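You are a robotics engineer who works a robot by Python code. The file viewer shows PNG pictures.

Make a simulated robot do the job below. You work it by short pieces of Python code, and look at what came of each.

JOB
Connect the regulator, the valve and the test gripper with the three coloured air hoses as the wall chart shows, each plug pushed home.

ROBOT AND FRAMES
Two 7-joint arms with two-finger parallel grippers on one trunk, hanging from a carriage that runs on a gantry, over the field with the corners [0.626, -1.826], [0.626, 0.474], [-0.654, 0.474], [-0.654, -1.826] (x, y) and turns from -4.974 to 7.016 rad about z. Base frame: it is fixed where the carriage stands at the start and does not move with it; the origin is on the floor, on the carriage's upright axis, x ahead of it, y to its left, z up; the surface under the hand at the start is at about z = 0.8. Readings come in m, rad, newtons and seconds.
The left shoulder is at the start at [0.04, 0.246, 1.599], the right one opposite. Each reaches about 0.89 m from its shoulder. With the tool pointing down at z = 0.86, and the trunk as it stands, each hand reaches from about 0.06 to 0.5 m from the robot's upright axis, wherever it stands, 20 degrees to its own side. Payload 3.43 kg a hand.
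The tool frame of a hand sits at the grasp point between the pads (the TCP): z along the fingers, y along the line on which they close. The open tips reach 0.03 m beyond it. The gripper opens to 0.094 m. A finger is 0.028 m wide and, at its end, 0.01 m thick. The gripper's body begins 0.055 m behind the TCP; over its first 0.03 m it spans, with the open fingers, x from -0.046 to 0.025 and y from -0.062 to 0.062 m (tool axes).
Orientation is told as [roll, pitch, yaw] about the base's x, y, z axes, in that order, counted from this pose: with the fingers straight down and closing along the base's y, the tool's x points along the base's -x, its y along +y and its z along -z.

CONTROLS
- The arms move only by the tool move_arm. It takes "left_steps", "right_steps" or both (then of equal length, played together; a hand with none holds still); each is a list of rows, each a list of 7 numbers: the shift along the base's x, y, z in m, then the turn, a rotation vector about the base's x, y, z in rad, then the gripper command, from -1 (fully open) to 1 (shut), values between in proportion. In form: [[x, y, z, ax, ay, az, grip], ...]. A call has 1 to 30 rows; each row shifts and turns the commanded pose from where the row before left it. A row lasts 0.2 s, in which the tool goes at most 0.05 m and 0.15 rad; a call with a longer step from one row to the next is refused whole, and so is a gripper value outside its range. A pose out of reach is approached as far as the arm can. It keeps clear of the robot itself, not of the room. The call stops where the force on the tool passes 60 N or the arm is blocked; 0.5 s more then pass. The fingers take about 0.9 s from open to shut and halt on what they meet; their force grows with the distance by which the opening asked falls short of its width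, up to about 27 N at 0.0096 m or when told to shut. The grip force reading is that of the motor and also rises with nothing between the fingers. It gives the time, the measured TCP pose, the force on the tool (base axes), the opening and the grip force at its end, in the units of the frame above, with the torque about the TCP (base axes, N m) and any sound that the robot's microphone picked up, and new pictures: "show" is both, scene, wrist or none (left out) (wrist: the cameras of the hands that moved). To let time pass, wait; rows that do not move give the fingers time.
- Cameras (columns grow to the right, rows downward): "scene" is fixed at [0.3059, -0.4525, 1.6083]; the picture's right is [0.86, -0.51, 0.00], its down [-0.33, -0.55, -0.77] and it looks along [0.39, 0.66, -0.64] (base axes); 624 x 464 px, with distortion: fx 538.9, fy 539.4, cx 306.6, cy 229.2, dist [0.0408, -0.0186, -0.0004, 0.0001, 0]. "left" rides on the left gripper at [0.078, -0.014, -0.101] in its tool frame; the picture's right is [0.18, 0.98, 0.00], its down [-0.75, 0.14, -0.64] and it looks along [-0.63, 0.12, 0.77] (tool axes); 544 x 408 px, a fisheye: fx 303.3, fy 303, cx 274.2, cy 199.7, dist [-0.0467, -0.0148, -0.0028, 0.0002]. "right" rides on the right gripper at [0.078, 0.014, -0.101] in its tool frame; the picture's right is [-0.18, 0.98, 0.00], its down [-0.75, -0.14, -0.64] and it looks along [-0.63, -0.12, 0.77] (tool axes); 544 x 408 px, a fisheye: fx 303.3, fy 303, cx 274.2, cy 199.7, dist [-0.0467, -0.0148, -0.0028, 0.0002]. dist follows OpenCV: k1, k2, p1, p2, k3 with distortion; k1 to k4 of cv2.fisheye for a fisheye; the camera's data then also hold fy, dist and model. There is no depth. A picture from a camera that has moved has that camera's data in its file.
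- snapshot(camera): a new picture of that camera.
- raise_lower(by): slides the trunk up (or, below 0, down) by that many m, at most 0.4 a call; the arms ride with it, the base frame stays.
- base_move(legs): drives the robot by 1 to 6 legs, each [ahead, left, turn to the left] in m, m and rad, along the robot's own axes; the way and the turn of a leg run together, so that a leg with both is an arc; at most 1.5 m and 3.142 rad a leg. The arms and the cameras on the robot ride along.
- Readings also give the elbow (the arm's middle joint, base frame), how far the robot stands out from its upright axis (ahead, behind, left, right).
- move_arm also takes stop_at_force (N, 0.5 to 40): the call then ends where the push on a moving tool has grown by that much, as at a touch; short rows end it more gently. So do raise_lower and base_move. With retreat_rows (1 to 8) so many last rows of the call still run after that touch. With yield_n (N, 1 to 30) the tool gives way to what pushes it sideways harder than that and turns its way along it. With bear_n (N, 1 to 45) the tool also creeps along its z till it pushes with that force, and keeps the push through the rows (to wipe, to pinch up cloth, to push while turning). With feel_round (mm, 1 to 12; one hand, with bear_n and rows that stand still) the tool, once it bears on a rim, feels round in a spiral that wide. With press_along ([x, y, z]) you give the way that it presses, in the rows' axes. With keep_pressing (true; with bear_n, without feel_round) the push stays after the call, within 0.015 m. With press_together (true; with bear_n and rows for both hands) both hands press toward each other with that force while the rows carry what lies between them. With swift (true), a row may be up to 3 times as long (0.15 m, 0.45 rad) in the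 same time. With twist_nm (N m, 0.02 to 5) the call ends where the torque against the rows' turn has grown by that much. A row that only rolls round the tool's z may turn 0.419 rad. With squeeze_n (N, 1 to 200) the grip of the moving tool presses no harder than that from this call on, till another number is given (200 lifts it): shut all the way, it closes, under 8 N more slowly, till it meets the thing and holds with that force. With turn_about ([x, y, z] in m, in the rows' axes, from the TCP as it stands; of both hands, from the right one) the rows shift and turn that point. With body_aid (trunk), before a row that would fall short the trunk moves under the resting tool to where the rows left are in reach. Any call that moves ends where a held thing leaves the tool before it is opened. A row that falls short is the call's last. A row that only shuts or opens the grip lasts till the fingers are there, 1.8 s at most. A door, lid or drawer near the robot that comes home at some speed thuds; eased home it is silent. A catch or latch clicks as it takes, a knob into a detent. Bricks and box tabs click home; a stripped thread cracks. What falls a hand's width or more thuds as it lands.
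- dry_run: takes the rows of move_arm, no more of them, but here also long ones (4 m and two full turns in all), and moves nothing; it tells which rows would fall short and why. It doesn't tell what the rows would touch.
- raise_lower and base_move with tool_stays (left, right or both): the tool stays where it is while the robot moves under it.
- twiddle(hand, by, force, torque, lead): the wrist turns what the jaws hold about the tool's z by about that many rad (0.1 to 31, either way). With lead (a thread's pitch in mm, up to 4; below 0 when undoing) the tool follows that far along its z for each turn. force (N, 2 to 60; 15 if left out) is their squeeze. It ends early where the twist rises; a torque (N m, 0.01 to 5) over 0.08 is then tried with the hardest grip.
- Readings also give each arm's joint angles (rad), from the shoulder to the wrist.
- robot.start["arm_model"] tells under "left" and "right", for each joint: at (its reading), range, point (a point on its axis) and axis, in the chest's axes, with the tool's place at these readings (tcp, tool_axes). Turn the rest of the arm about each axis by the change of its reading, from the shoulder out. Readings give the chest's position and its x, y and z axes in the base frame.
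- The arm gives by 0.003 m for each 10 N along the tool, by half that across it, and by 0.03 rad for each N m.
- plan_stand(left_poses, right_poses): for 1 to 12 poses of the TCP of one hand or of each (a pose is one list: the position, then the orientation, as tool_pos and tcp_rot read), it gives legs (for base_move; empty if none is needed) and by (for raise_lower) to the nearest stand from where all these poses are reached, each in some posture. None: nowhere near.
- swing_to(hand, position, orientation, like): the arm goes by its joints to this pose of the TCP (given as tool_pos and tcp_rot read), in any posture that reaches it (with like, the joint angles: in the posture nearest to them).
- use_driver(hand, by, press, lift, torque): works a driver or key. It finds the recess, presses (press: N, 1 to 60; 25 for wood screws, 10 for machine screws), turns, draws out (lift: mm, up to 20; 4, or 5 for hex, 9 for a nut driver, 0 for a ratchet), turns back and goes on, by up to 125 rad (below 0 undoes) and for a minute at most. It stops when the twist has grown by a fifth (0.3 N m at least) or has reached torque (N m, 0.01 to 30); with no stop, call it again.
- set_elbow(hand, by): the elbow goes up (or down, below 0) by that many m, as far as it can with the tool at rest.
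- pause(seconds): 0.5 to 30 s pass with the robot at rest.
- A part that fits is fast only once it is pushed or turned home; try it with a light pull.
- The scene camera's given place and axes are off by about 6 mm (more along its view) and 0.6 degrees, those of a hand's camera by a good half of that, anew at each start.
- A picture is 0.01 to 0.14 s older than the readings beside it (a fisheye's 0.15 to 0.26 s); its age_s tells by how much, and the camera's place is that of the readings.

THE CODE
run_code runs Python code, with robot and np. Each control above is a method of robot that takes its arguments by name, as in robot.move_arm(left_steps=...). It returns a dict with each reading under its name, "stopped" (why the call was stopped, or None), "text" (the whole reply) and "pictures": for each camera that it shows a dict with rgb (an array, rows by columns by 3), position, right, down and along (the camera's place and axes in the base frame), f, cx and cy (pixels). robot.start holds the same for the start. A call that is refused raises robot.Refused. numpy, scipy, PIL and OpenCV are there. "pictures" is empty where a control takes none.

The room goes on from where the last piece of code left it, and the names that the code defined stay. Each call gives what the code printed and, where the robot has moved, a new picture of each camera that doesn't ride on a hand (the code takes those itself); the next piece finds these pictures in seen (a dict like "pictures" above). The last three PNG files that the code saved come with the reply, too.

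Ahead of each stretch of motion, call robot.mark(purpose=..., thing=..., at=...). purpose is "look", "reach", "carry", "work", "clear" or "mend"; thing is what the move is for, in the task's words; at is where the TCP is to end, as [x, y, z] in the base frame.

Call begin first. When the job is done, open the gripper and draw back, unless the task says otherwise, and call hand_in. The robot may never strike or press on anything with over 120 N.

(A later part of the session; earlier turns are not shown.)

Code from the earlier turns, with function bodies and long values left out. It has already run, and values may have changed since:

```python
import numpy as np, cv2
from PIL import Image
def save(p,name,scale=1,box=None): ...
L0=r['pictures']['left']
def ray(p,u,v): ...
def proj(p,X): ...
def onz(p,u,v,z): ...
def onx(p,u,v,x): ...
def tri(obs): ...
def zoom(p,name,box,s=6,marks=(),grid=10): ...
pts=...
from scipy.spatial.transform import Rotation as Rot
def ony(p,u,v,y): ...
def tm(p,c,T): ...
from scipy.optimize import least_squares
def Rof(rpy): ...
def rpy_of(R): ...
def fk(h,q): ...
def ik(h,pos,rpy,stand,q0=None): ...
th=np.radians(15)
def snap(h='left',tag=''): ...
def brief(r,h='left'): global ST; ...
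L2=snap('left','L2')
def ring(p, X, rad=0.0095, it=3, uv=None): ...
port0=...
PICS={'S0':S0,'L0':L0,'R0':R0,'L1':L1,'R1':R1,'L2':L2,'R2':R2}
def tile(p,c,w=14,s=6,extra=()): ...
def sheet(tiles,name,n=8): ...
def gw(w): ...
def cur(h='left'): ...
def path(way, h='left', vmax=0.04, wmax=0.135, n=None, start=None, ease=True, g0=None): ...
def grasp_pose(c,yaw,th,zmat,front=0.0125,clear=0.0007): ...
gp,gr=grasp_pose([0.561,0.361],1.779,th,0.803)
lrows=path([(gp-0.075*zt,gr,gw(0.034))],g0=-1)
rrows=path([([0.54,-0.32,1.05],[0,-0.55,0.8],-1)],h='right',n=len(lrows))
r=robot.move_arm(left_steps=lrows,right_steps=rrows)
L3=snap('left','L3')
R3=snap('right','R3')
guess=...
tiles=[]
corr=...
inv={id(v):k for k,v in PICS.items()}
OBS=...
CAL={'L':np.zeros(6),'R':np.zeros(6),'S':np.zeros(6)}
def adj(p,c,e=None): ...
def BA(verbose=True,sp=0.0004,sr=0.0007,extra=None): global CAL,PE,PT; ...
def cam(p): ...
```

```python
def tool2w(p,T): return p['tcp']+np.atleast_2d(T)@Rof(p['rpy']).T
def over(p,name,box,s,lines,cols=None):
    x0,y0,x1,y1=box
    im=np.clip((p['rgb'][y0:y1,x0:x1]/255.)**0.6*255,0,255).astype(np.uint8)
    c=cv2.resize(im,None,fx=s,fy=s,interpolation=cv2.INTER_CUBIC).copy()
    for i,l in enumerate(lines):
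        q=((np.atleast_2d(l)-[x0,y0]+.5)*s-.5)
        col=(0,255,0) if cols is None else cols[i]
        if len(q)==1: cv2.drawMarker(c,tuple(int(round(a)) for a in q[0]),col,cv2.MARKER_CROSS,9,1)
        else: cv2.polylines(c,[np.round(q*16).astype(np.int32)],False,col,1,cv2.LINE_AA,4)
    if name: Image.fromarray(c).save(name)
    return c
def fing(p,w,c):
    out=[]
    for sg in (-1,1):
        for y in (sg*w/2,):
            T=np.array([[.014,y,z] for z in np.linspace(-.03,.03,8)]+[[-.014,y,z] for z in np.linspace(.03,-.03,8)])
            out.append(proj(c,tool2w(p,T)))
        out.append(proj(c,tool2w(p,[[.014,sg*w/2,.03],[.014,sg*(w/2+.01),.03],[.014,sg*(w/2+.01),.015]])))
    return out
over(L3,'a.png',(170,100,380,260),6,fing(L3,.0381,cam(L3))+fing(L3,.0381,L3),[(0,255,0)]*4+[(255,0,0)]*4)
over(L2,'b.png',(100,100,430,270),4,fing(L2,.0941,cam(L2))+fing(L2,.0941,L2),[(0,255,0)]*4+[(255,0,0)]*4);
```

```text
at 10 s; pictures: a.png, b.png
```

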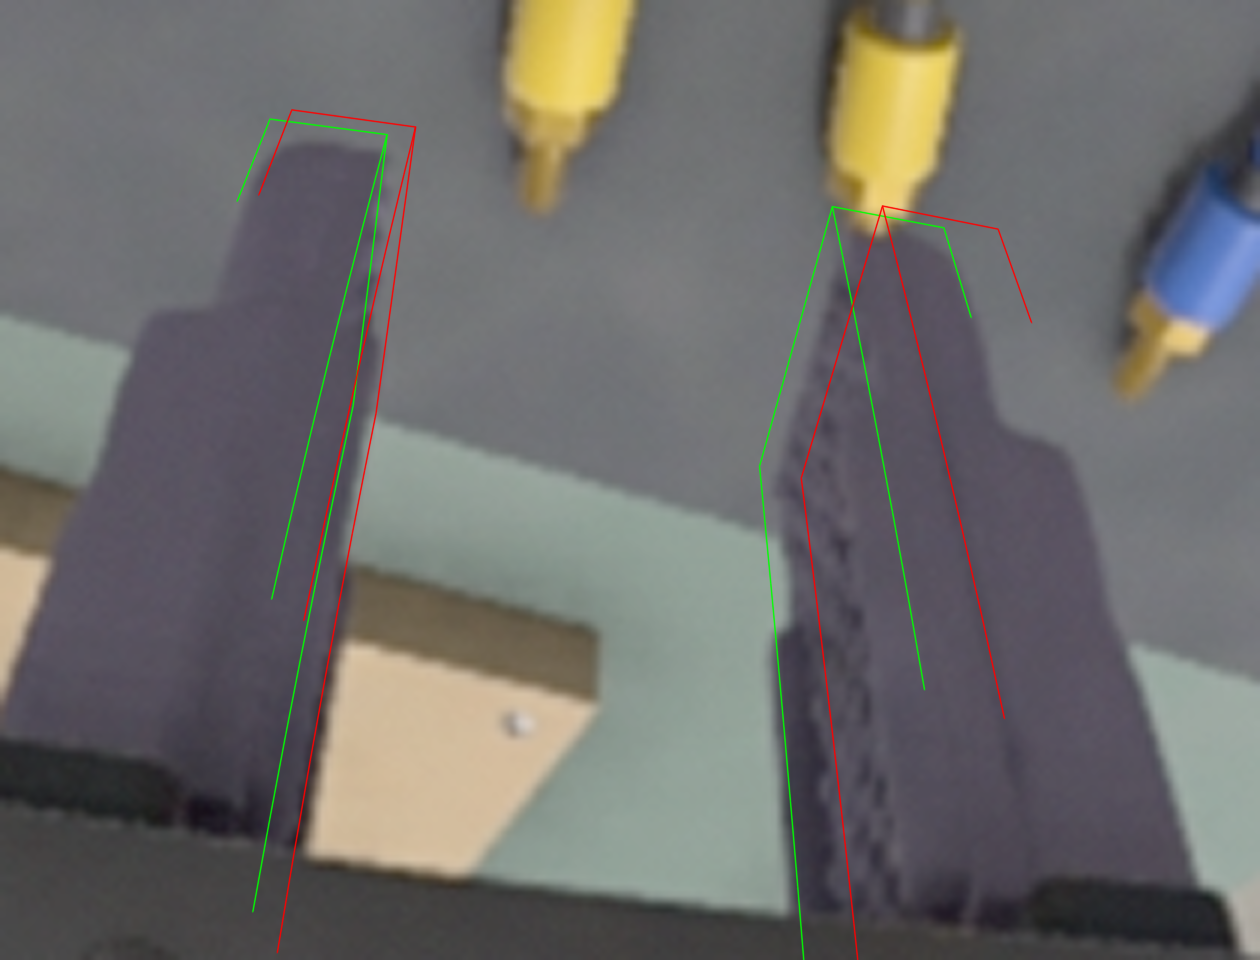

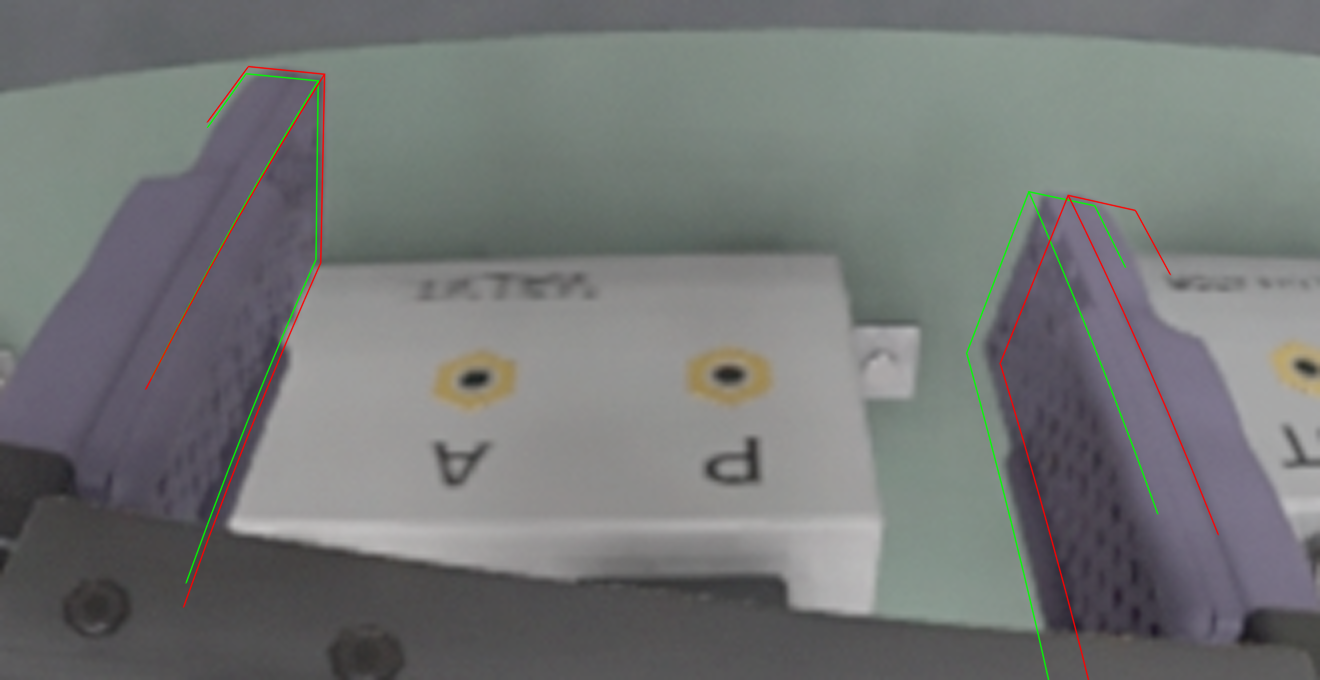

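```python
FOB=[(L3,[.013,-.0381/2,.029],(233.7,124.8)),(L3,[.013,.0381/2,.029],(310.3,138.2)),(L2,[.013,-.0941/2,.029],(179.5,120)),(L2,[.013,.0941/2,.029],(359.5,148.8)),
(L2,[-.0135,.0941/2,.029],(346,185.7)),(L3,[-.0135,.0381/2,.029],(299.2,179.2))]
def extra(C,X):
    r=[]
    for p,T,uv in FOB: r+=list((proj(adj(p,C['L']),tool2w(p,T))-uv)/np.array([.7,1.5]))
    return np.array(r)
BA(extra=extra); print(extra(CAL,None))
PLUG=[(-.0155,-.010,.0045),(-.010,.010,.0075),(.010,.016,.006),(.016,.033,.0025)]
def plug_lines(c,C,a,shape=None):
    a=np.array(a)/np.linalg.norm(a); e1=np.cross(a,[0,0,1.]); e1/=np.linalg.norm(e1); e2=np.cross(a,e1); out=[]
    t=np.linspace(0,2*np.pi,33)[:,None]
    for s0,s1,r in (shape or PLUG):
        q=np.vstack([proj(c,C+a*s+r*(np.cos(t)*e1+np.sin(t)*e2)) for s in (s0,s1)]).astype(np.float32)
        h=cv2.convexHull(q)[:,0]; out.append(np.vstack([h,h[:1]]))
    return out
def ax(yaw,pit=0): return np.array([np.cos(yaw)*np.cos(pit),np.sin(yaw)*np.cos(pit),np.sin(pit)])
YAW={}
for k in ('y2','y1','b2','b1','r2','r1'):
    z=PT[k+'_body'][2]
    T=np.mean([onz(cam(p),u,v,z) for p,u,v in pts[k+'_tip'] if p is L0],0); N=np.mean([onz(cam(p),u,v,z) for p,u,v in pts[k+'_neck'] if p is L0],0)
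    YAW[k]=np.arctan2(*(T-N)[[1,0]]); print(k,YAW[k],np.linalg.norm(T-PT[k+'_body']),np.linalg.norm(N-PT[k+'_body']))
over(L3,'a.png',(240,70,440,190),7,sum([plug_lines(cam(L3),PT[k+'_body'],ax(YAW[k])) for k in ('y2','y1','b2','b1')],[]))
over(L0,'b.png',(215,50,280,170),9,sum([plug_lines(cam(L0),PT[k+'_body'],ax(YAW[k])) for k in ('y2','y1','b2','b1')],[]));
```

```text
cost 63.01011889381912 n 246 120
L [ 2.1526  0.3073 -6.7024 -6.2179 -0.1264  3.6759] sd [0.3 0.5 0.6 1.8 1.5 1.3]
R [ 1.1804 -0.32    2.358   5.3859 -0.5926  2.0363] sd [0.9 1.1 0.8 1.9 1.6 1.5]
S [  0.6046   2.3835   4.6649   3.46    -6.9277 -13.7283] sd [2.5 2.4 1.7 2.2 2.3 1.8]
A [0.7405 0.189  0.8481] [0.6 0.5 0.9]
B [0.7403 0.133  0.848 ] [0.6 0.6 0.9]
OPEN [ 0.7401 -0.0878  0.8475] [0.6 0.7 0.9]
OUT [0.7394 0.3832 0.8505] [1.  0.9 1.2]
P [0.7405 0.2451 0.8484] [0.7 0.5 1.1]
SHUT [ 0.7401 -0.0237  0.8477] [0.6 0.7 0.9]
b1_body [0.4265 0.3545 0.8079] [0.5 0.6 0.9]
b2_body [0.4681 0.3609 0.8069] [0.5 0.6 0.9]
bs1 [0.6239 0.5109 0.8175] [0.5 0.9 1. ]
bs2 [0.5177 0.511  0.8174] [0.5 0.8 1. ]
matFL [0.6807 0.4601 0.7986] [0.6 0.9 1.1]
matFR [ 0.6799 -0.1603  0.7972] [0.6 0.7 1. ]
matNL [0.3361 0.4596 0.7987] [0.6 0.8 1.1]
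pl [ 0.6007 -0.2092  0.8197] [0.7 0.8 1. ]
r1_body [0.3662 0.1881 0.8067] [0.6 0.6 1.1]
r2_body [0.4002 0.2062 0.8072] [0.6 0.6 1.1]
y1_body [0.5221 0.3568 0.8071] [0.4 0.6 0.9]
y2_body [0.5636 0.3639 0.807 ] [0.4 0.6 1. ]
L0 rms 0.22 [-0.2  0.6 -0.3  0.6  0.2  0. ] []
S0 rms 0.19  []
L3 rms 0.25 [-0.  -0.7  0.3  0.   0.2 -0.6] []
R3 rms 0.26 [-0.1 -0.2 -0.2  0.   0.1 -0.5] []
L1 rms 0.2 [ 0.2  0.8  0.1  0.5 -0.1  0.2] []
R0 rms 0.28 [ 0.3  0.  -0.2  0.  -0.   0.3] []
R2 rms 0.18 [ 0.4 -0.2  0.6  0.  -0.3 -0. ] []
L2 rms 0.18 [-0.2 -0.6  0.1 -1.2 -0.   0.5] []
R1 rms 0.14 [-0.3  0.3 -0.3  0.2  0.4  0.1] []
[ 2.2679 -0.1943 -0.2374 -1.0878  0.2842  1.4865 -0.9995  0.8356 -3.1858
  1.831  -1.2206 -0.9294]
y2 1.7833724967739033 0.03222982707950892 0.015335576004314747
y1 1.8809498838669076 0.03311659140874255 0.015602803477391925
b2 1.7516912018292154 0.03254662093000993 0.015814688034176398
b1 1.8365427781137182 0.032558676775275484 0.015135780131218936
r2 2.106922750658362 0.03370095058470506 0.01573614009853052
r1 2.1133342369714736 0.033123876129541305 0.016059396006434284
at 10 s; pictures: a.png, b.png
```

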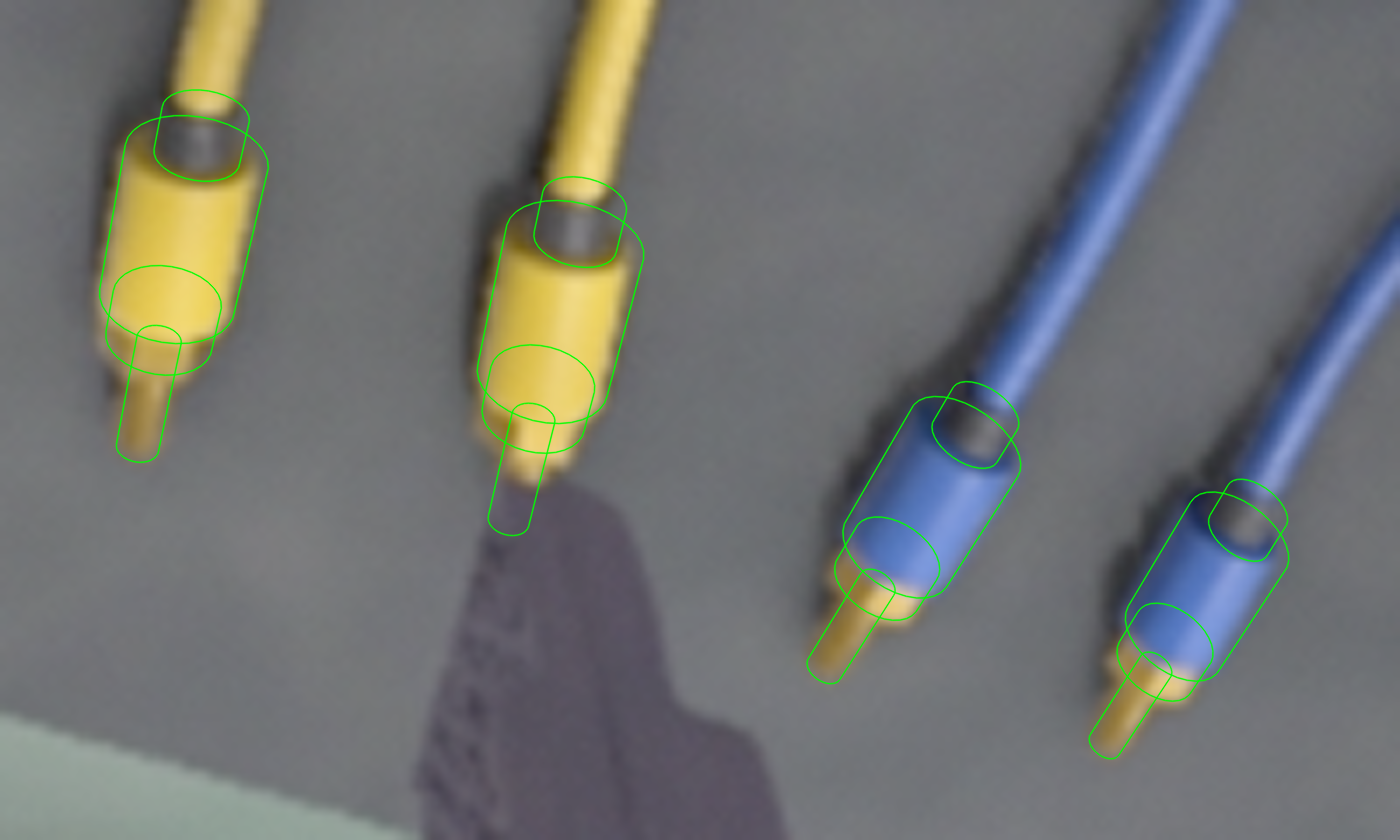

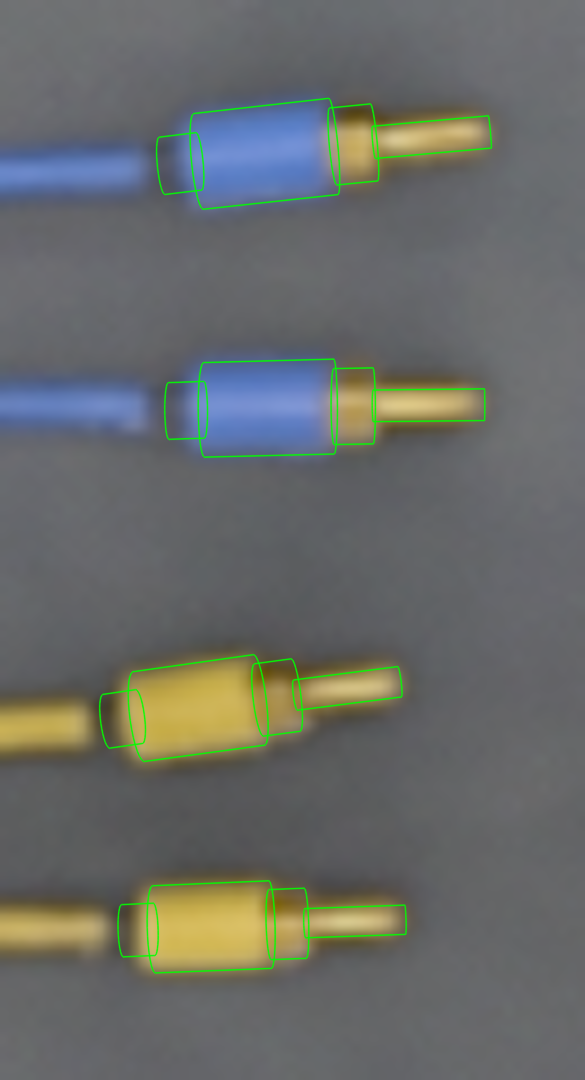

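```python
PLUG=[(-.018,-.0105,.0043),(-.0105,.010,.007),(.010,.016,.0065),(.016,.0325,.0025)]
_snap=snap
def snap(h='left',tag=''):
    p=_snap(h,tag); p['h']=h[0].upper(); 
    if tag: PICS[tag]=p
    return p
C=np.array([0.5633,0.3642,0.807]); 
gp,gr=grasp_pose(C,1.783,th,0.800); print(gp)
zt=Rof(gr)[:,2]
rows=path([(gp-0.025*zt,gr,gw(0.030)),(gp,gr,gw(0.030))],vmax=0.022,g0=gw(0.034))
robot.mark(purpose='reach',thing='yellow hose plug',at=gp.tolist())
r=robot.move_arm(left_steps=rows); brief(r)
L4=snap('left','L4')
over(L4,'a.png',(200,80,350,220),8,plug_lines(cam(L4),C,ax(1.783))+fing(L4,r['left_width'],cam(L4)));
```

```text
[0.5652 0.3556 0.8333]
t 12.2 stop None pos [0.5653, 0.3565, 0.8334] rot [0.007, -0.257, 1.775] F [0.1, -0.1, -0.9] T [0.01, 0.0, 0.03] w 0.03 g 0.0
   | left joints allow a turn about the tool's z of: [6.283, -1.571]
at 12 s; pictures: scene, a.png
```

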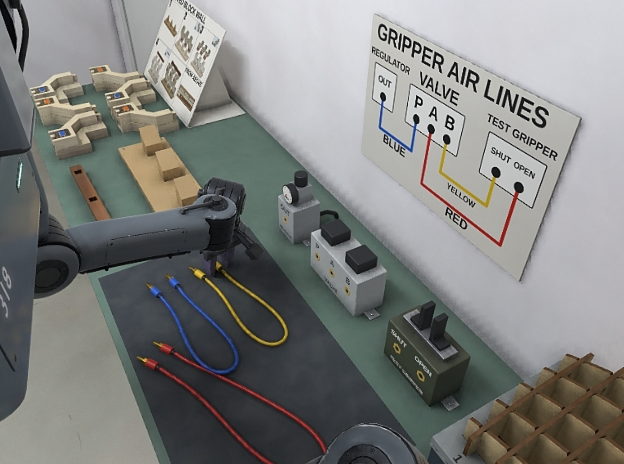

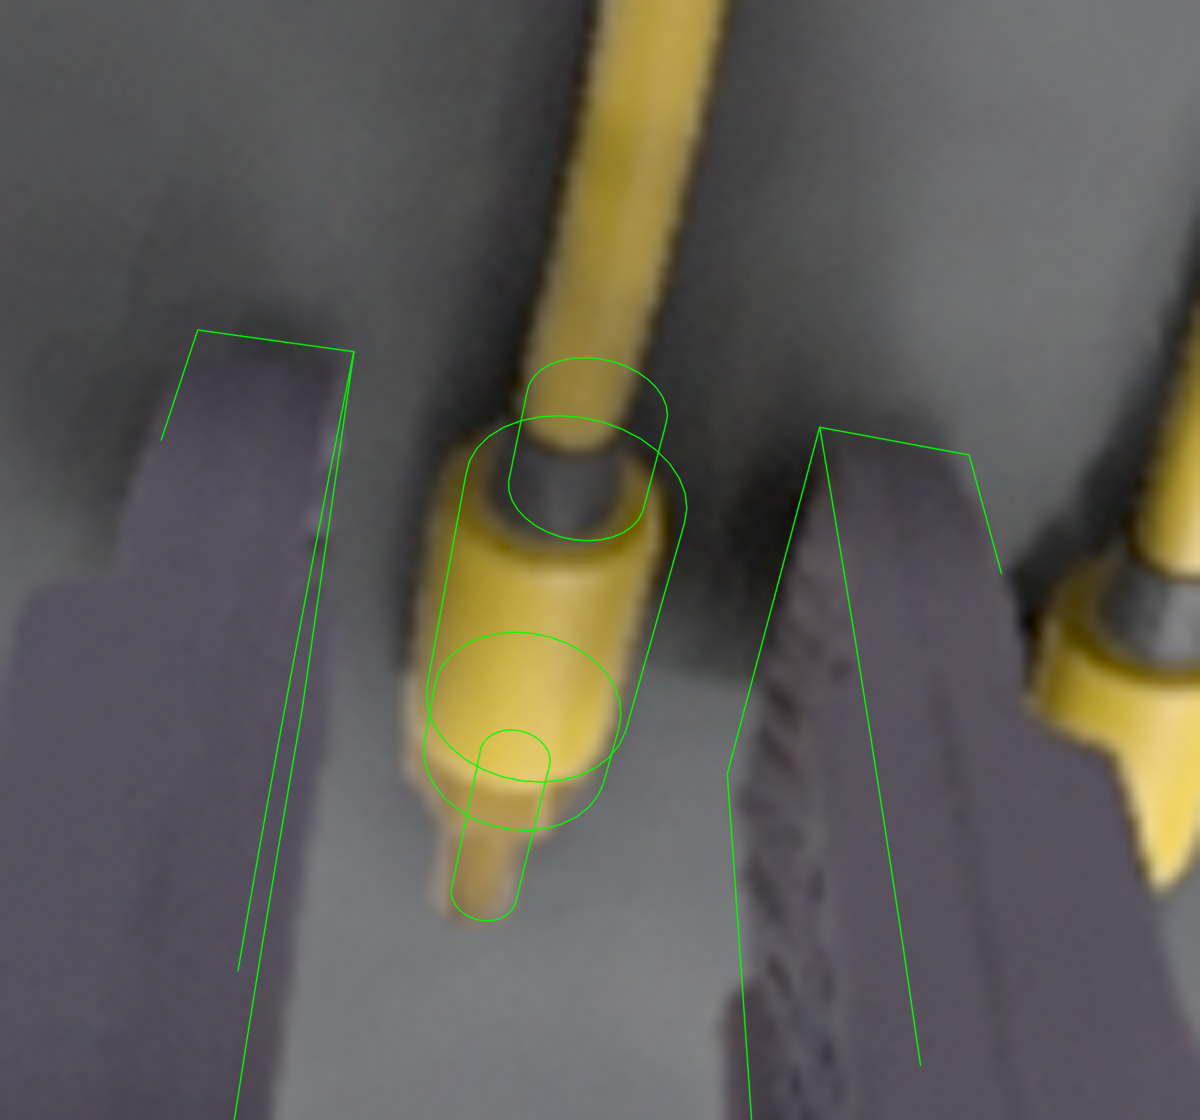

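```python
r=robot.move_arm(left_steps=[[0,0,-0.0005,0,0,0,gw(0.024)],[0,0,0,0,0,0,1]]); brief(r)
L5=snap('left','L5')
over(L5,'a.png',(200,80,350,220),8,plug_lines(cam(L5),C,ax(1.783))+fing(L5,r['left_width'],cam(L5)));
zoom(L5,'b.png',(220,110,310,215),10)
```

```text
t 13.6 stop None pos [0.566, 0.357, 0.8331] rot [0.007, -0.257, 1.775] F [-0.4, 1.0, -0.3] T [0.03, 0.0, -0.01] w 0.0128 g 27.0
   | left joints allow a turn about the tool's z of: [6.283, -1.571]
at 14 s; pictures: scene, a.png, b.png
```

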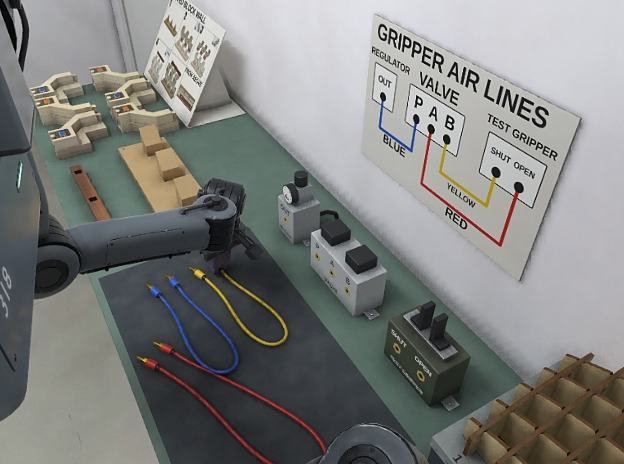

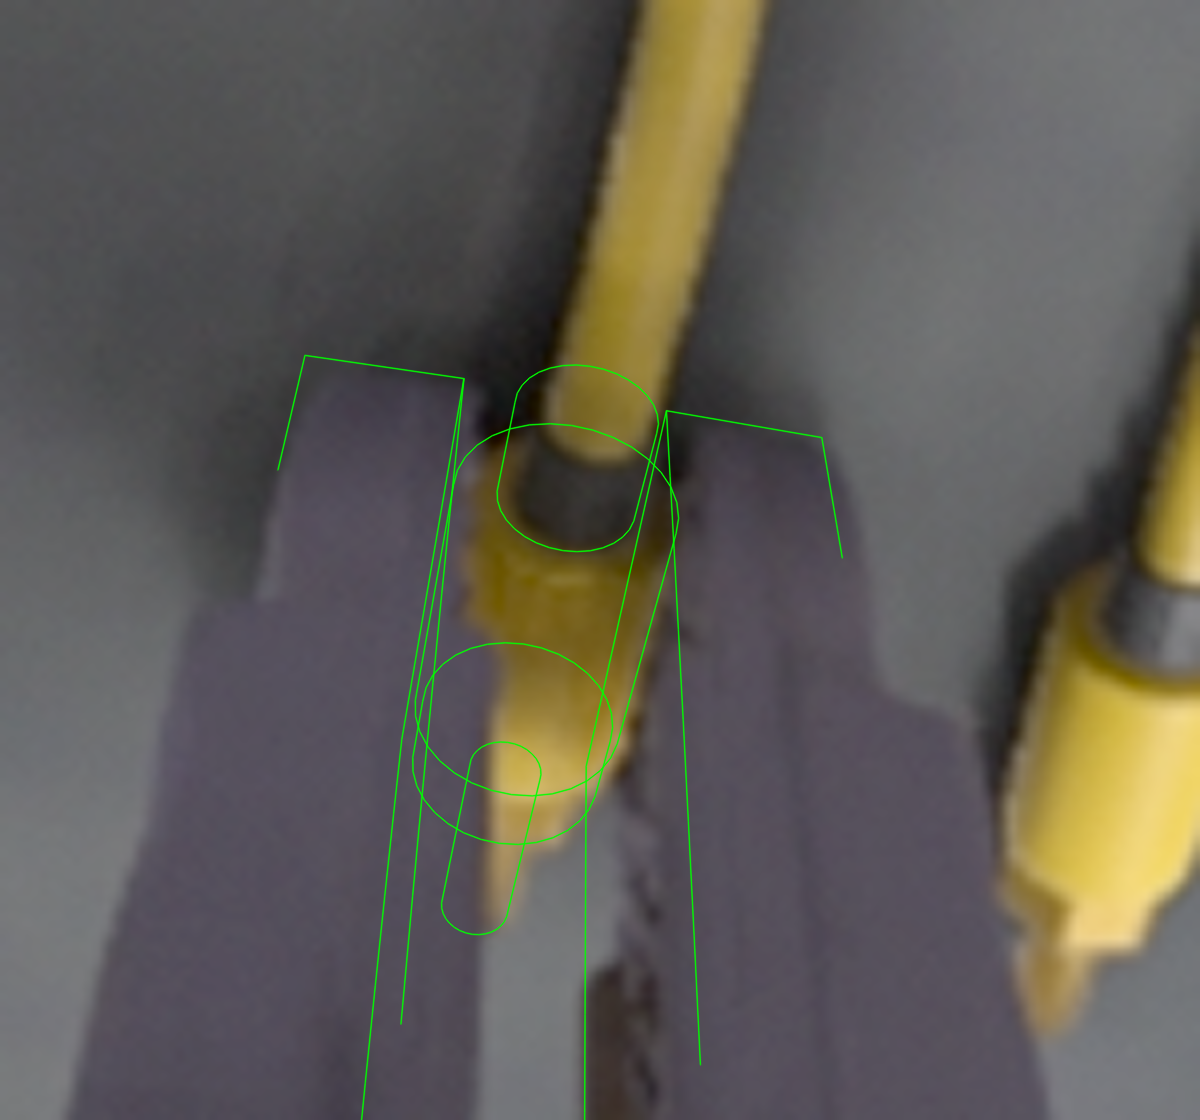

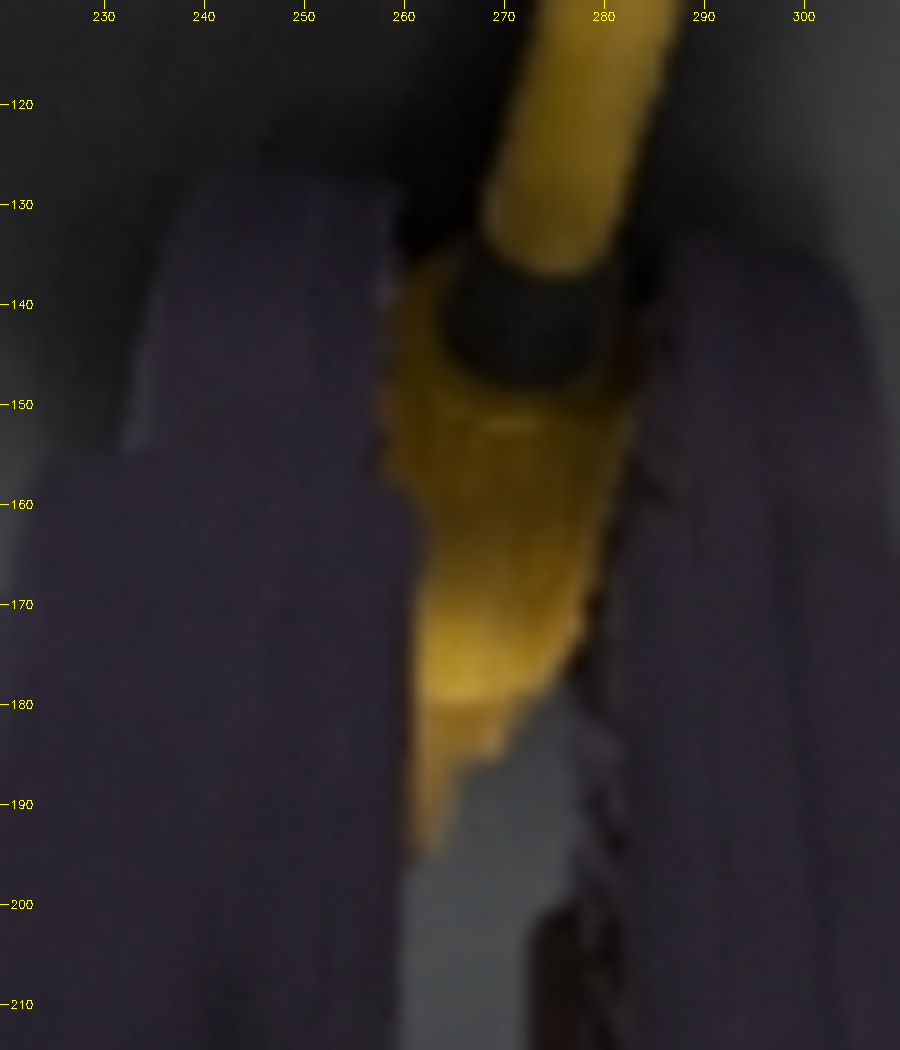

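```python
def fit_held(p,rear,front,tip,zt0,verbose=True,szt=0.0004):
    # tops of rear rim, front rim and tip as seen by the hand camera; plug centre in tool frame + pitch
    c=cam(p)
    def geo(x):
        Ct=np.array([x[0],x[1],x[2]]); t=x[3]
        a=np.array([-np.cos(t),0,np.sin(t)]); up=np.array([-np.sin(t),0,-np.cos(t)])
        return Ct,a,up
    def f(x):
        Ct,a,up=geo(x)
        q=proj(c,tool2w(p,[Ct-.0105*a+.0068*up,Ct+.010*a+.007*up,Ct+.0325*a+.0023*up]))
        r=(q-np.array([rear,front,tip]))/np.array([[1.2,.6],[1.2,.6],[1.0,.6]])
        return np.r_[r.ravel(),(x[2]-zt0)/szt,x[1]/0.0005]
    s=least_squares(f,[0,0,zt0,th],x_scale=[.001,.001,.001,.02]); Ct,a,up=geo(s.x)
    if verbose: print('Ct',Ct,'tilt',np.degrees(s.x[3]).round(1),'res',s.fun.round(1),'tip',Ct+.0325*a)
    return Ct,a
def w2tool(p,X): return (np.array(X)-p['tcp'])@Rof(p['rpy'])
print(w2tool(L5,C),w2tool(L4,C))
Ct,at=fit_held(L5,(271,152.3),(266,179.7),(260.5,196.5),w2tool(L5,C)[2])
over(L5,'a.png',(220,110,310,215),10,plug_lines(cam(L5),tool2w(L5,Ct)[0],Rof(L5['rpy'])@at));
def tip_pose(tipw,tipt,tilt,yaw=0.):
    rpy=np.array([0,-tilt,yaw]); return np.array(tipw)-Rof(rpy)@tipt,rpy
tipt=Ct+.0325*at; tilt=np.arctan2(at[2],-at[0])
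port=PT['SHUT']
pA,rA=tip_pose(port+[-.025,-.004,.002],tipt,tilt); print(pA,rA)
p0,r0=cur()
way=[(p0+[0.002,-0.004,0.035],r0+[0,0,-0.05],1),([0.61,0.27,0.905],[0,-tilt,0.9],1),([0.655,0.11,0.905],[0,-tilt,0.2],1),(pA+[-0.012,0.02,0.012],rA+[0,0,.02],1),(pA,rA,1)]
rows=path(way,vmax=0.032,wmax=0.13); print(len(rows)); print(robot.dry_run(left_steps=rows)['text'])
```

```text
[-0.0007  0.001   0.0272] [-0.001   0.0002  0.0276]
Ct [-0.0009  0.0015  0.0271] tilt 14.4 res [-0.3  0.2 -1.6 -0.7 -1.6  0.2 -0.2  2.9] tip [-0.0323  0.0015  0.0352]
[ 0.6751 -0.0291  0.8757] [ 0.     -0.2515  0.    ]
20
every row is in reach
at 14 s; pictures: scene, a.png
```

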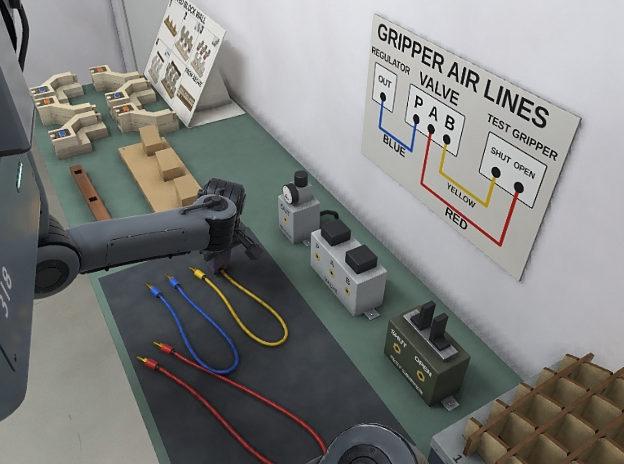

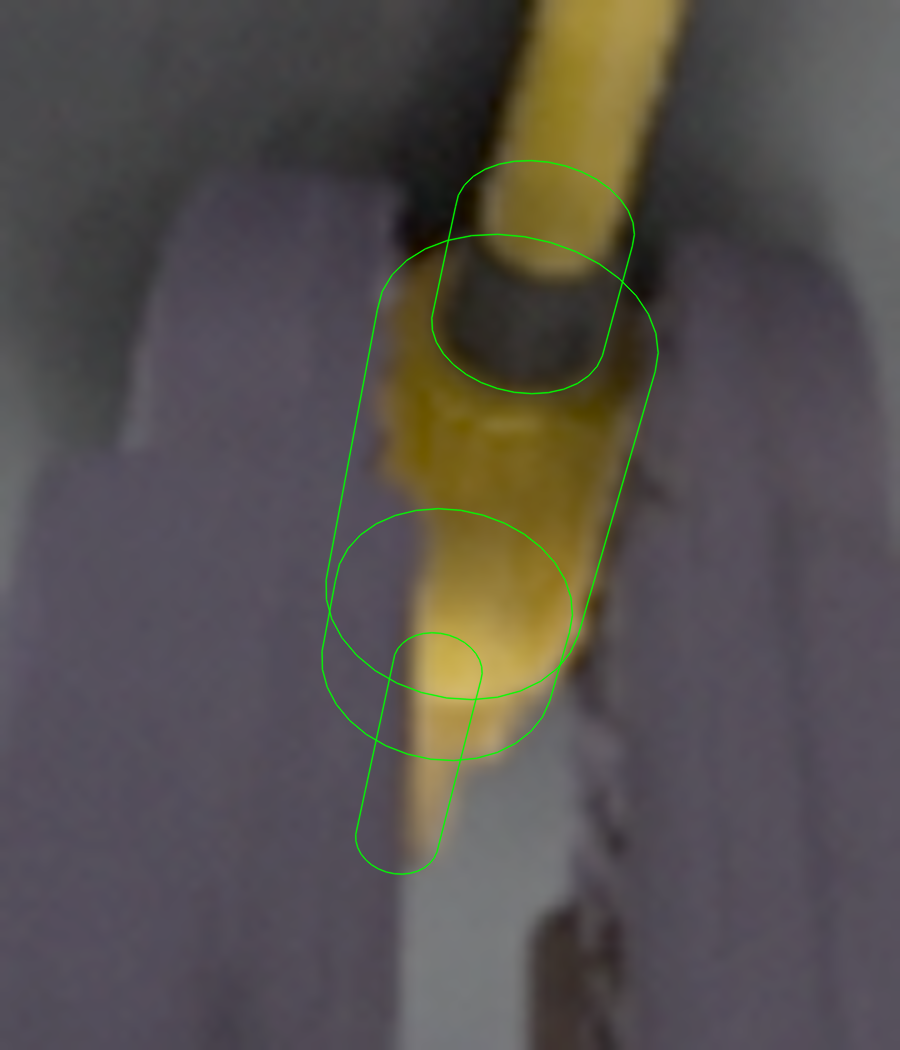

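```python
robot.mark(purpose='carry',thing='yellow hose plug to SHUT',at=(pA+[0.041,0.004,-0.002]).tolist())
r=robot.move_arm(left_steps=rows); brief(r); print(r['left_joint angles'])
L6=snap('left','L6'); R6=snap('right','R6')
def portlines(c,X):
    t=np.linspace(0,2*np.pi,33)[:,None]
    return [proj(c,X+r_*(np.cos(t)*np.array([0,1,0])+np.sin(t)*np.array([0,0,1]))) for r_ in (.0033,.0092)]
def heldlines(c,p,Ct,at): return plug_lines(c,tool2w(p,Ct)[0],Rof(p['rpy'])@at)
over(L6,'a.png',(220,110,310,250),8,heldlines(cam(L6),L6,Ct,at)+portlines(cam(L6),port))
u,v=proj(cam(R6),port).astype(int)
over(R6,'b.png',(u-40,v-35,u+70,v+35),10,heldlines(cam(R6),L6,Ct,at)+portlines(cam(R6),port))
save(L6,'l.png',2)
```

```text
t 18.1 stop None pos [0.6734, -0.0314, 0.8756] rot [-0.003, -0.255, -0.002] F [0.6, -0.7, -0.5] T [0.0, -0.04, -0.04] w 0.0128 g 27.0
   | left joints allow a turn about the tool's z of: [6.109, -1.047]
[0.065, 0.042, -0.45, 1.464, 0.321, -1.288, 0.342]
at 18 s; pictures: scene, a.png, b.png, l.png
```

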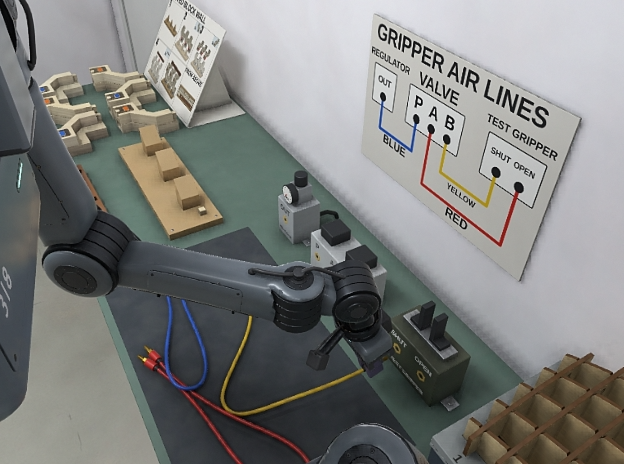

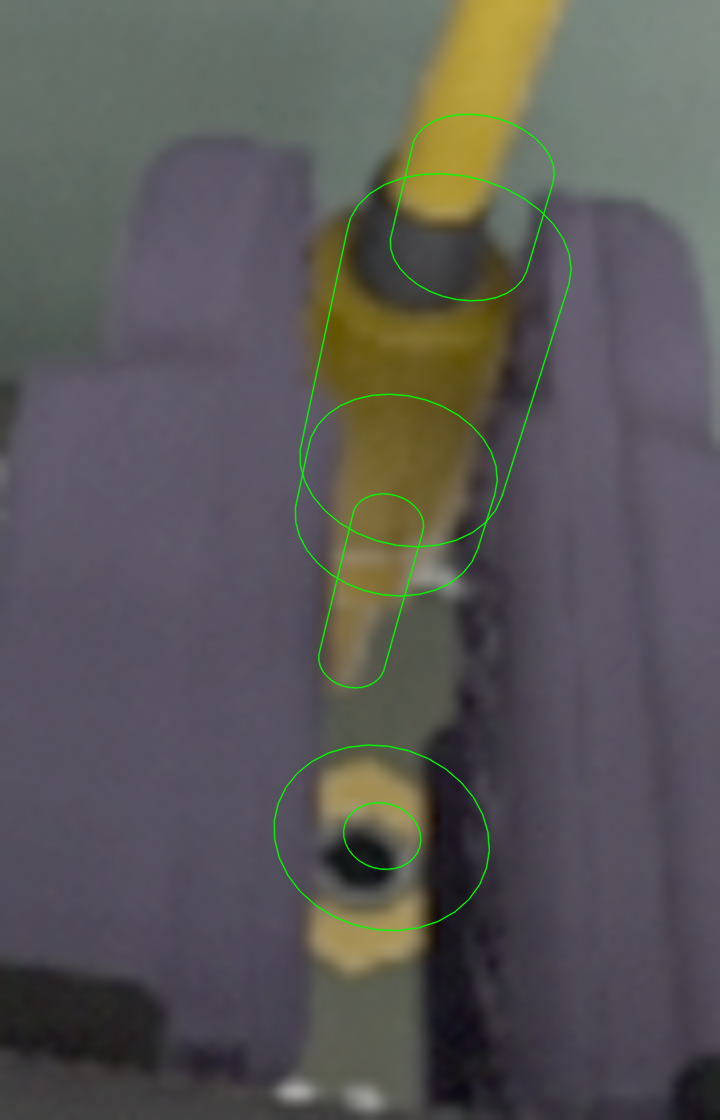

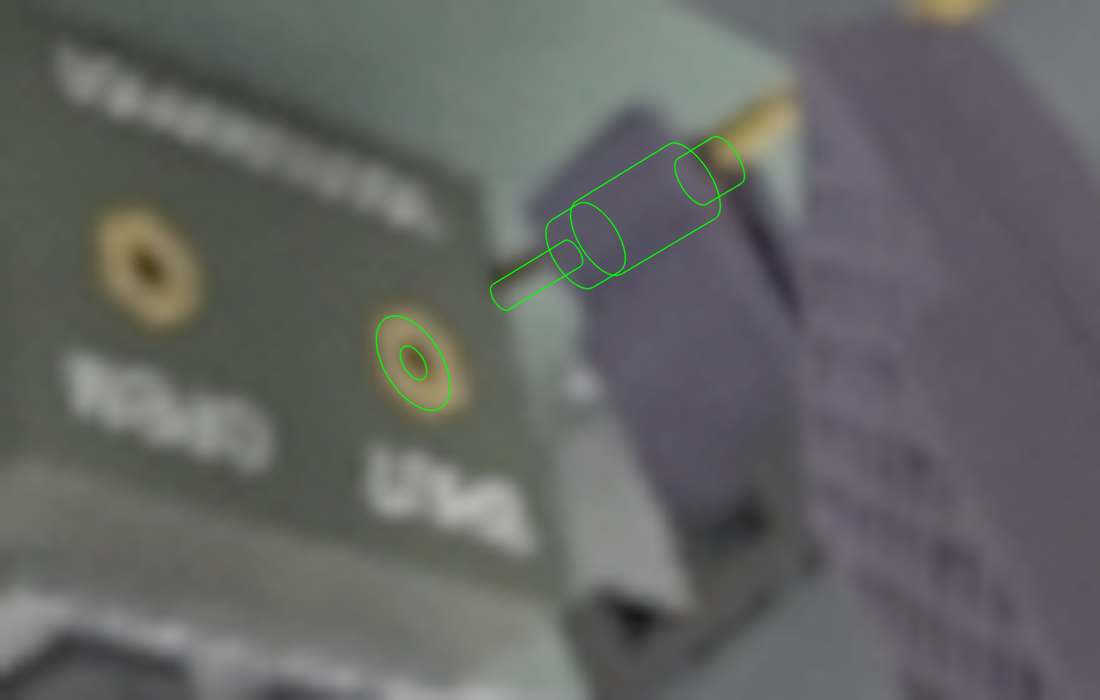

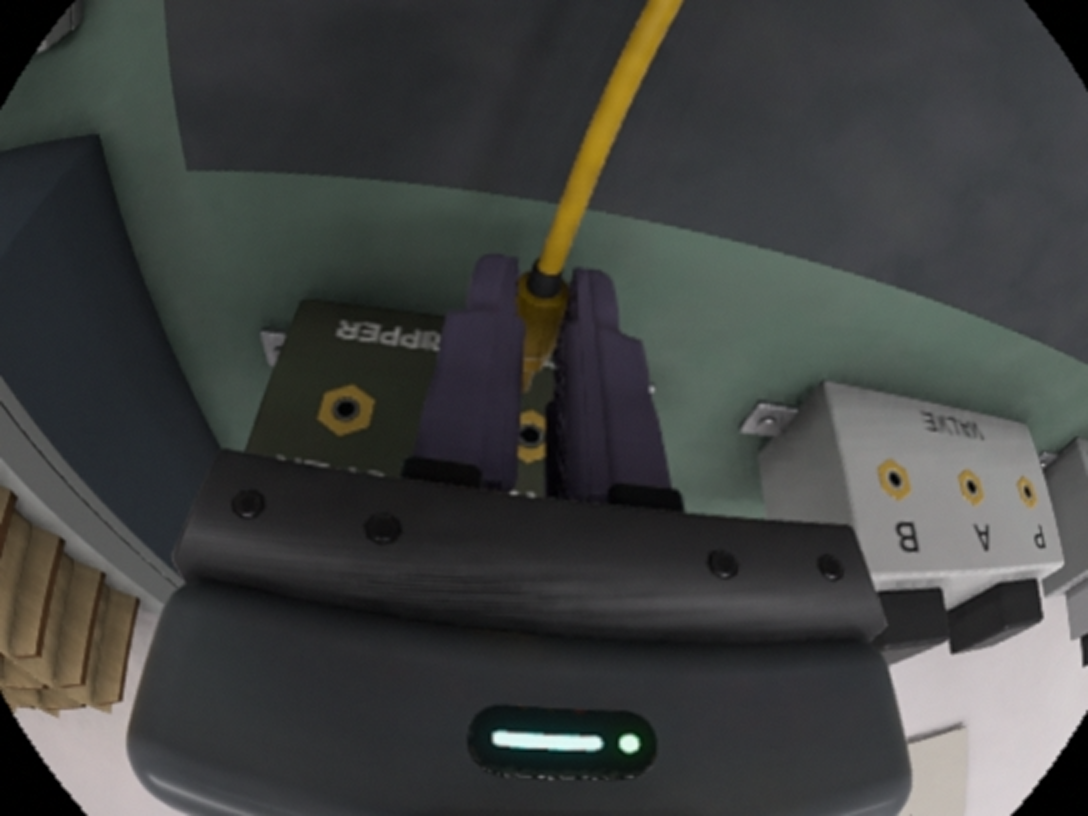

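```python
S6=seen['scene']
for k,p in PICS.items():
    if k[0] in 'LR':
        R=Rof(p['rpy']); A=np.stack([p['right'],p['down'],p['along']],1)
        print(k,w2tool(p,p['position']),(R.T@A)[:,2],(R.T@A)[:,0])
print(r['left_tool_pos'],r['left_tcp_rot'],type(r['left_tcp_rot']),repr(L6['position'].tolist()))
print(robot.snapshot(camera='left').keys())
for i in range(3):
    q=robot.snapshot(camera='left')['pictures']['left']; print(q['position'],q['along'])
```

```text
L0 [ 0.0777 -0.0141 -0.1004] [-0.6319  0.1165  0.7662] [0.1837 0.983  0.0021]
R0 [ 0.0766  0.0134 -0.0998] [-0.6314 -0.1188  0.7663] [-0.1838  0.9829  0.0009]
L1 [ 0.0795 -0.0147 -0.0998] [-0.6314  0.1179  0.7665] [0.1844 0.9828 0.0007]
R1 [ 0.0785  0.0133 -0.1009] [-0.6312 -0.1185  0.7665] [-0.1849  0.9827 -0.0004]
L2 [ 0.079  -0.0132 -0.1003] [-0.6317  0.118   0.7662] [ 0.1829  0.9832 -0.0006]
R2 [ 0.0793  0.0138 -0.1   ] [-0.6304 -0.1196  0.767 ] [-0.1853  0.9827  0.0009]
L3 [ 0.0768 -0.0137 -0.1009] [-0.631   0.1187  0.7667] [0.1854 0.9827 0.0005]
R3 [ 0.0782  0.015  -0.1009] [-0.6316 -0.12    0.7659] [-0.185   0.9827  0.0014]
L4 [ 0.0777 -0.0135 -0.1025] [-0.6304  0.1172  0.7674] [0.1852 0.9827 0.0021]
L5 [ 0.0775 -0.012  -0.1002] [-0.6315  0.1175  0.7664] [0.1843 0.9829 0.0012]
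L6 [ 0.0761 -0.0152 -0.1003] [-0.6314  0.1221  0.7657] [ 0.1877  0.9822 -0.0021]
R6 [ 0.0782  0.0148 -0.1009] [-0.6315 -0.1201  0.766 ] [-0.1852  0.9827  0.0014]
[0.6734, -0.0314, 0.8756] [-0.003, -0.255, -0.002] <class 'list'> [0.5744, -0.0461, 0.9535]
dict_keys(['stopped', 'text', 'taken', 'pictures'])
[ 0.5745 -0.0462  0.9535] [ 0.8046  0.1184 -0.5818]
[ 0.5745 -0.0462  0.9535] [ 0.8046  0.1184 -0.5818]
[ 0.5745 -0.0462  0.9535] [ 0.8046  0.1184 -0.5818]
at 18 s; pictures: none, as the robot has not moved
```

```python
MOUNT={}
for h in 'LR':
    ps=[p for k,p in PICS.items() if k[0]==h]
    t=np.mean([w2tool(p,p['position']) for p in ps],0)
    A=np.mean([Rof(p['rpy']).T@np.stack([p['right'],p['down'],p['along']],1) for p in ps],0); U,_,Vt=np.linalg.svd(A)
    MOUNT[h]=(t,U@Vt); print(h,t)
def fuse(p):
    if p.get('fused'): return p
    t,A=MOUNT[p['h']]; Ac=np.stack([p['right'],p['down'],p['along']],1); U,_,Vt=np.linalg.svd(Ac); Ac=U@Vt
    R1=Rof(p['rpy']); R2=Ac@A.T; R=Rot.from_rotvec(0.5*Rot.from_matrix(R2@R1.T).as_rotvec()).as_matrix()@R1
    p['tcp_read']=p['tcp'].copy()
    p['tcp']=0.65*p['tcp']+0.35*(np.array(p['position'])-R@t); p['rpy']=rpy_of(R)
    Ac=R@A; p.update(position=p['tcp']+R@t,right=Ac[:,0],down=Ac[:,1],along=Ac[:,2],fused=True); return p
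for k,p in PICS.items():
    if k[0] in 'LR': fuse(p)
def snap(h='left',tag=''):
    p=_snap(h,tag); p['h']=h[0].upper()
    if h!='scene': fuse(p)
    if tag: PICS[tag]=p
    return p
tiles=[]
for n in ('OPEN','B','A','P'):
    c=ring(cam(L6),PT[n]); OBS.append(('L6',n,c)); tiles.append(tile(L6,c,w=20,s=7))
OBS.append(('L6','SHUT',np.array([265.2,217.6]))); tiles.append(tile(L6,(265.2,217.6),w=20,s=7))
OBS.append(('L6','matFR',np.array([93,84.6]))); tiles.append(tile(L6,(93,84.6),w=20,s=7))
sheet(tiles,'a.png',3)
BA(extra=extra,sp=0.0005,sr=0.0008)
zoom(R6,'b.png',(u-20,v-30,u+50,v+15),16,grid=5)
```

```text
L [ 0.0777 -0.0138 -0.1006]
R [ 0.0782  0.014  -0.1005]
cost 51.20202532691053 n 264 126
L [ 2.7758  0.3168 -6.9031 -6.1008 -2.1152  1.5427] sd [0.3 0.5 0.6 1.7 1.3 1.2]
R [ 0.5562  0.5325  2.2724  3.567  -0.4355 -0.1346] sd [0.8 1.  0.8 1.8 1.6 1.4]
S [  1.0971   0.6735   2.9691   2.3127  -6.7237 -16.1984] sd [2.5 2.3 1.6 2.1 2.2 1.8]
A [0.7418 0.1888 0.8482] [0.5 0.4 0.8]
B [0.7417 0.1326 0.8483] [0.5 0.5 0.8]
OPEN [ 0.7415 -0.0885  0.8486] [0.6 0.5 0.8]
OUT [0.7405 0.3835 0.8499] [0.9 0.9 1.2]
P [0.7417 0.245  0.8482] [0.6 0.5 0.8]
SHUT [ 0.7414 -0.0241  0.8486] [0.6 0.5 0.7]
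b1_body [0.4267 0.3541 0.8074] [0.5 0.5 0.9]
b2_body [0.4684 0.3605 0.8064] [0.5 0.6 0.9]
bs1 [0.6243 0.5111 0.817 ] [0.5 0.9 1. ]
bs2 [0.5179 0.5111 0.8168] [0.6 0.8 1. ]
matFL [0.6813 0.4601 0.7983] [0.6 0.8 1.1]
matFR [ 0.6812 -0.1614  0.7987] [0.6 0.6 0.8]
matNL [0.3361 0.4595 0.7977] [0.7 0.8 1.2]
pl [ 0.6022 -0.2103  0.8209] [0.6 0.7 0.9]
r1_body [0.3666 0.1873 0.8064] [0.6 0.6 1.1]
r2_body [0.4006 0.2055 0.8069] [0.6 0.6 1.1]
y1_body [0.5224 0.3564 0.8067] [0.5 0.5 0.9]
y2_body [0.5639 0.3636 0.8067] [0.4 0.6 0.9]
L0 rms 0.2 [-0.   0.4 -0.2  0.2 -0.   0.1] []
S0 rms 0.19  []
L3 rms 0.22 [ 0.1 -0.5  0.3 -0.   0.2 -0.8] []
L6 rms 0.08 [-0.4 -0.1 -0.4  0.1  0.1  0.1] []
R3 rms 0.19 [-0.  -0.2 -0.2 -0.1  0.1 -0.4] []
L1 rms 0.21 [-0.   0.8  0.2  0.3  0.   0.3] []
R0 rms 0.28 [ 0.5 -0.  -0.4 -0.2 -0.1  0.4] []
R2 rms 0.2 [ 0.1 -0.2  0.5  0.  -0.1 -0. ] []
L2 rms 0.13 [-0.1 -0.3  0.3 -0.8 -0.1  0.3] []
R1 rms 0.1 [-0.2  0.4 -0.   0.5  0.1 -0.1] []
at 18 s; pictures: a.png, b.png
```

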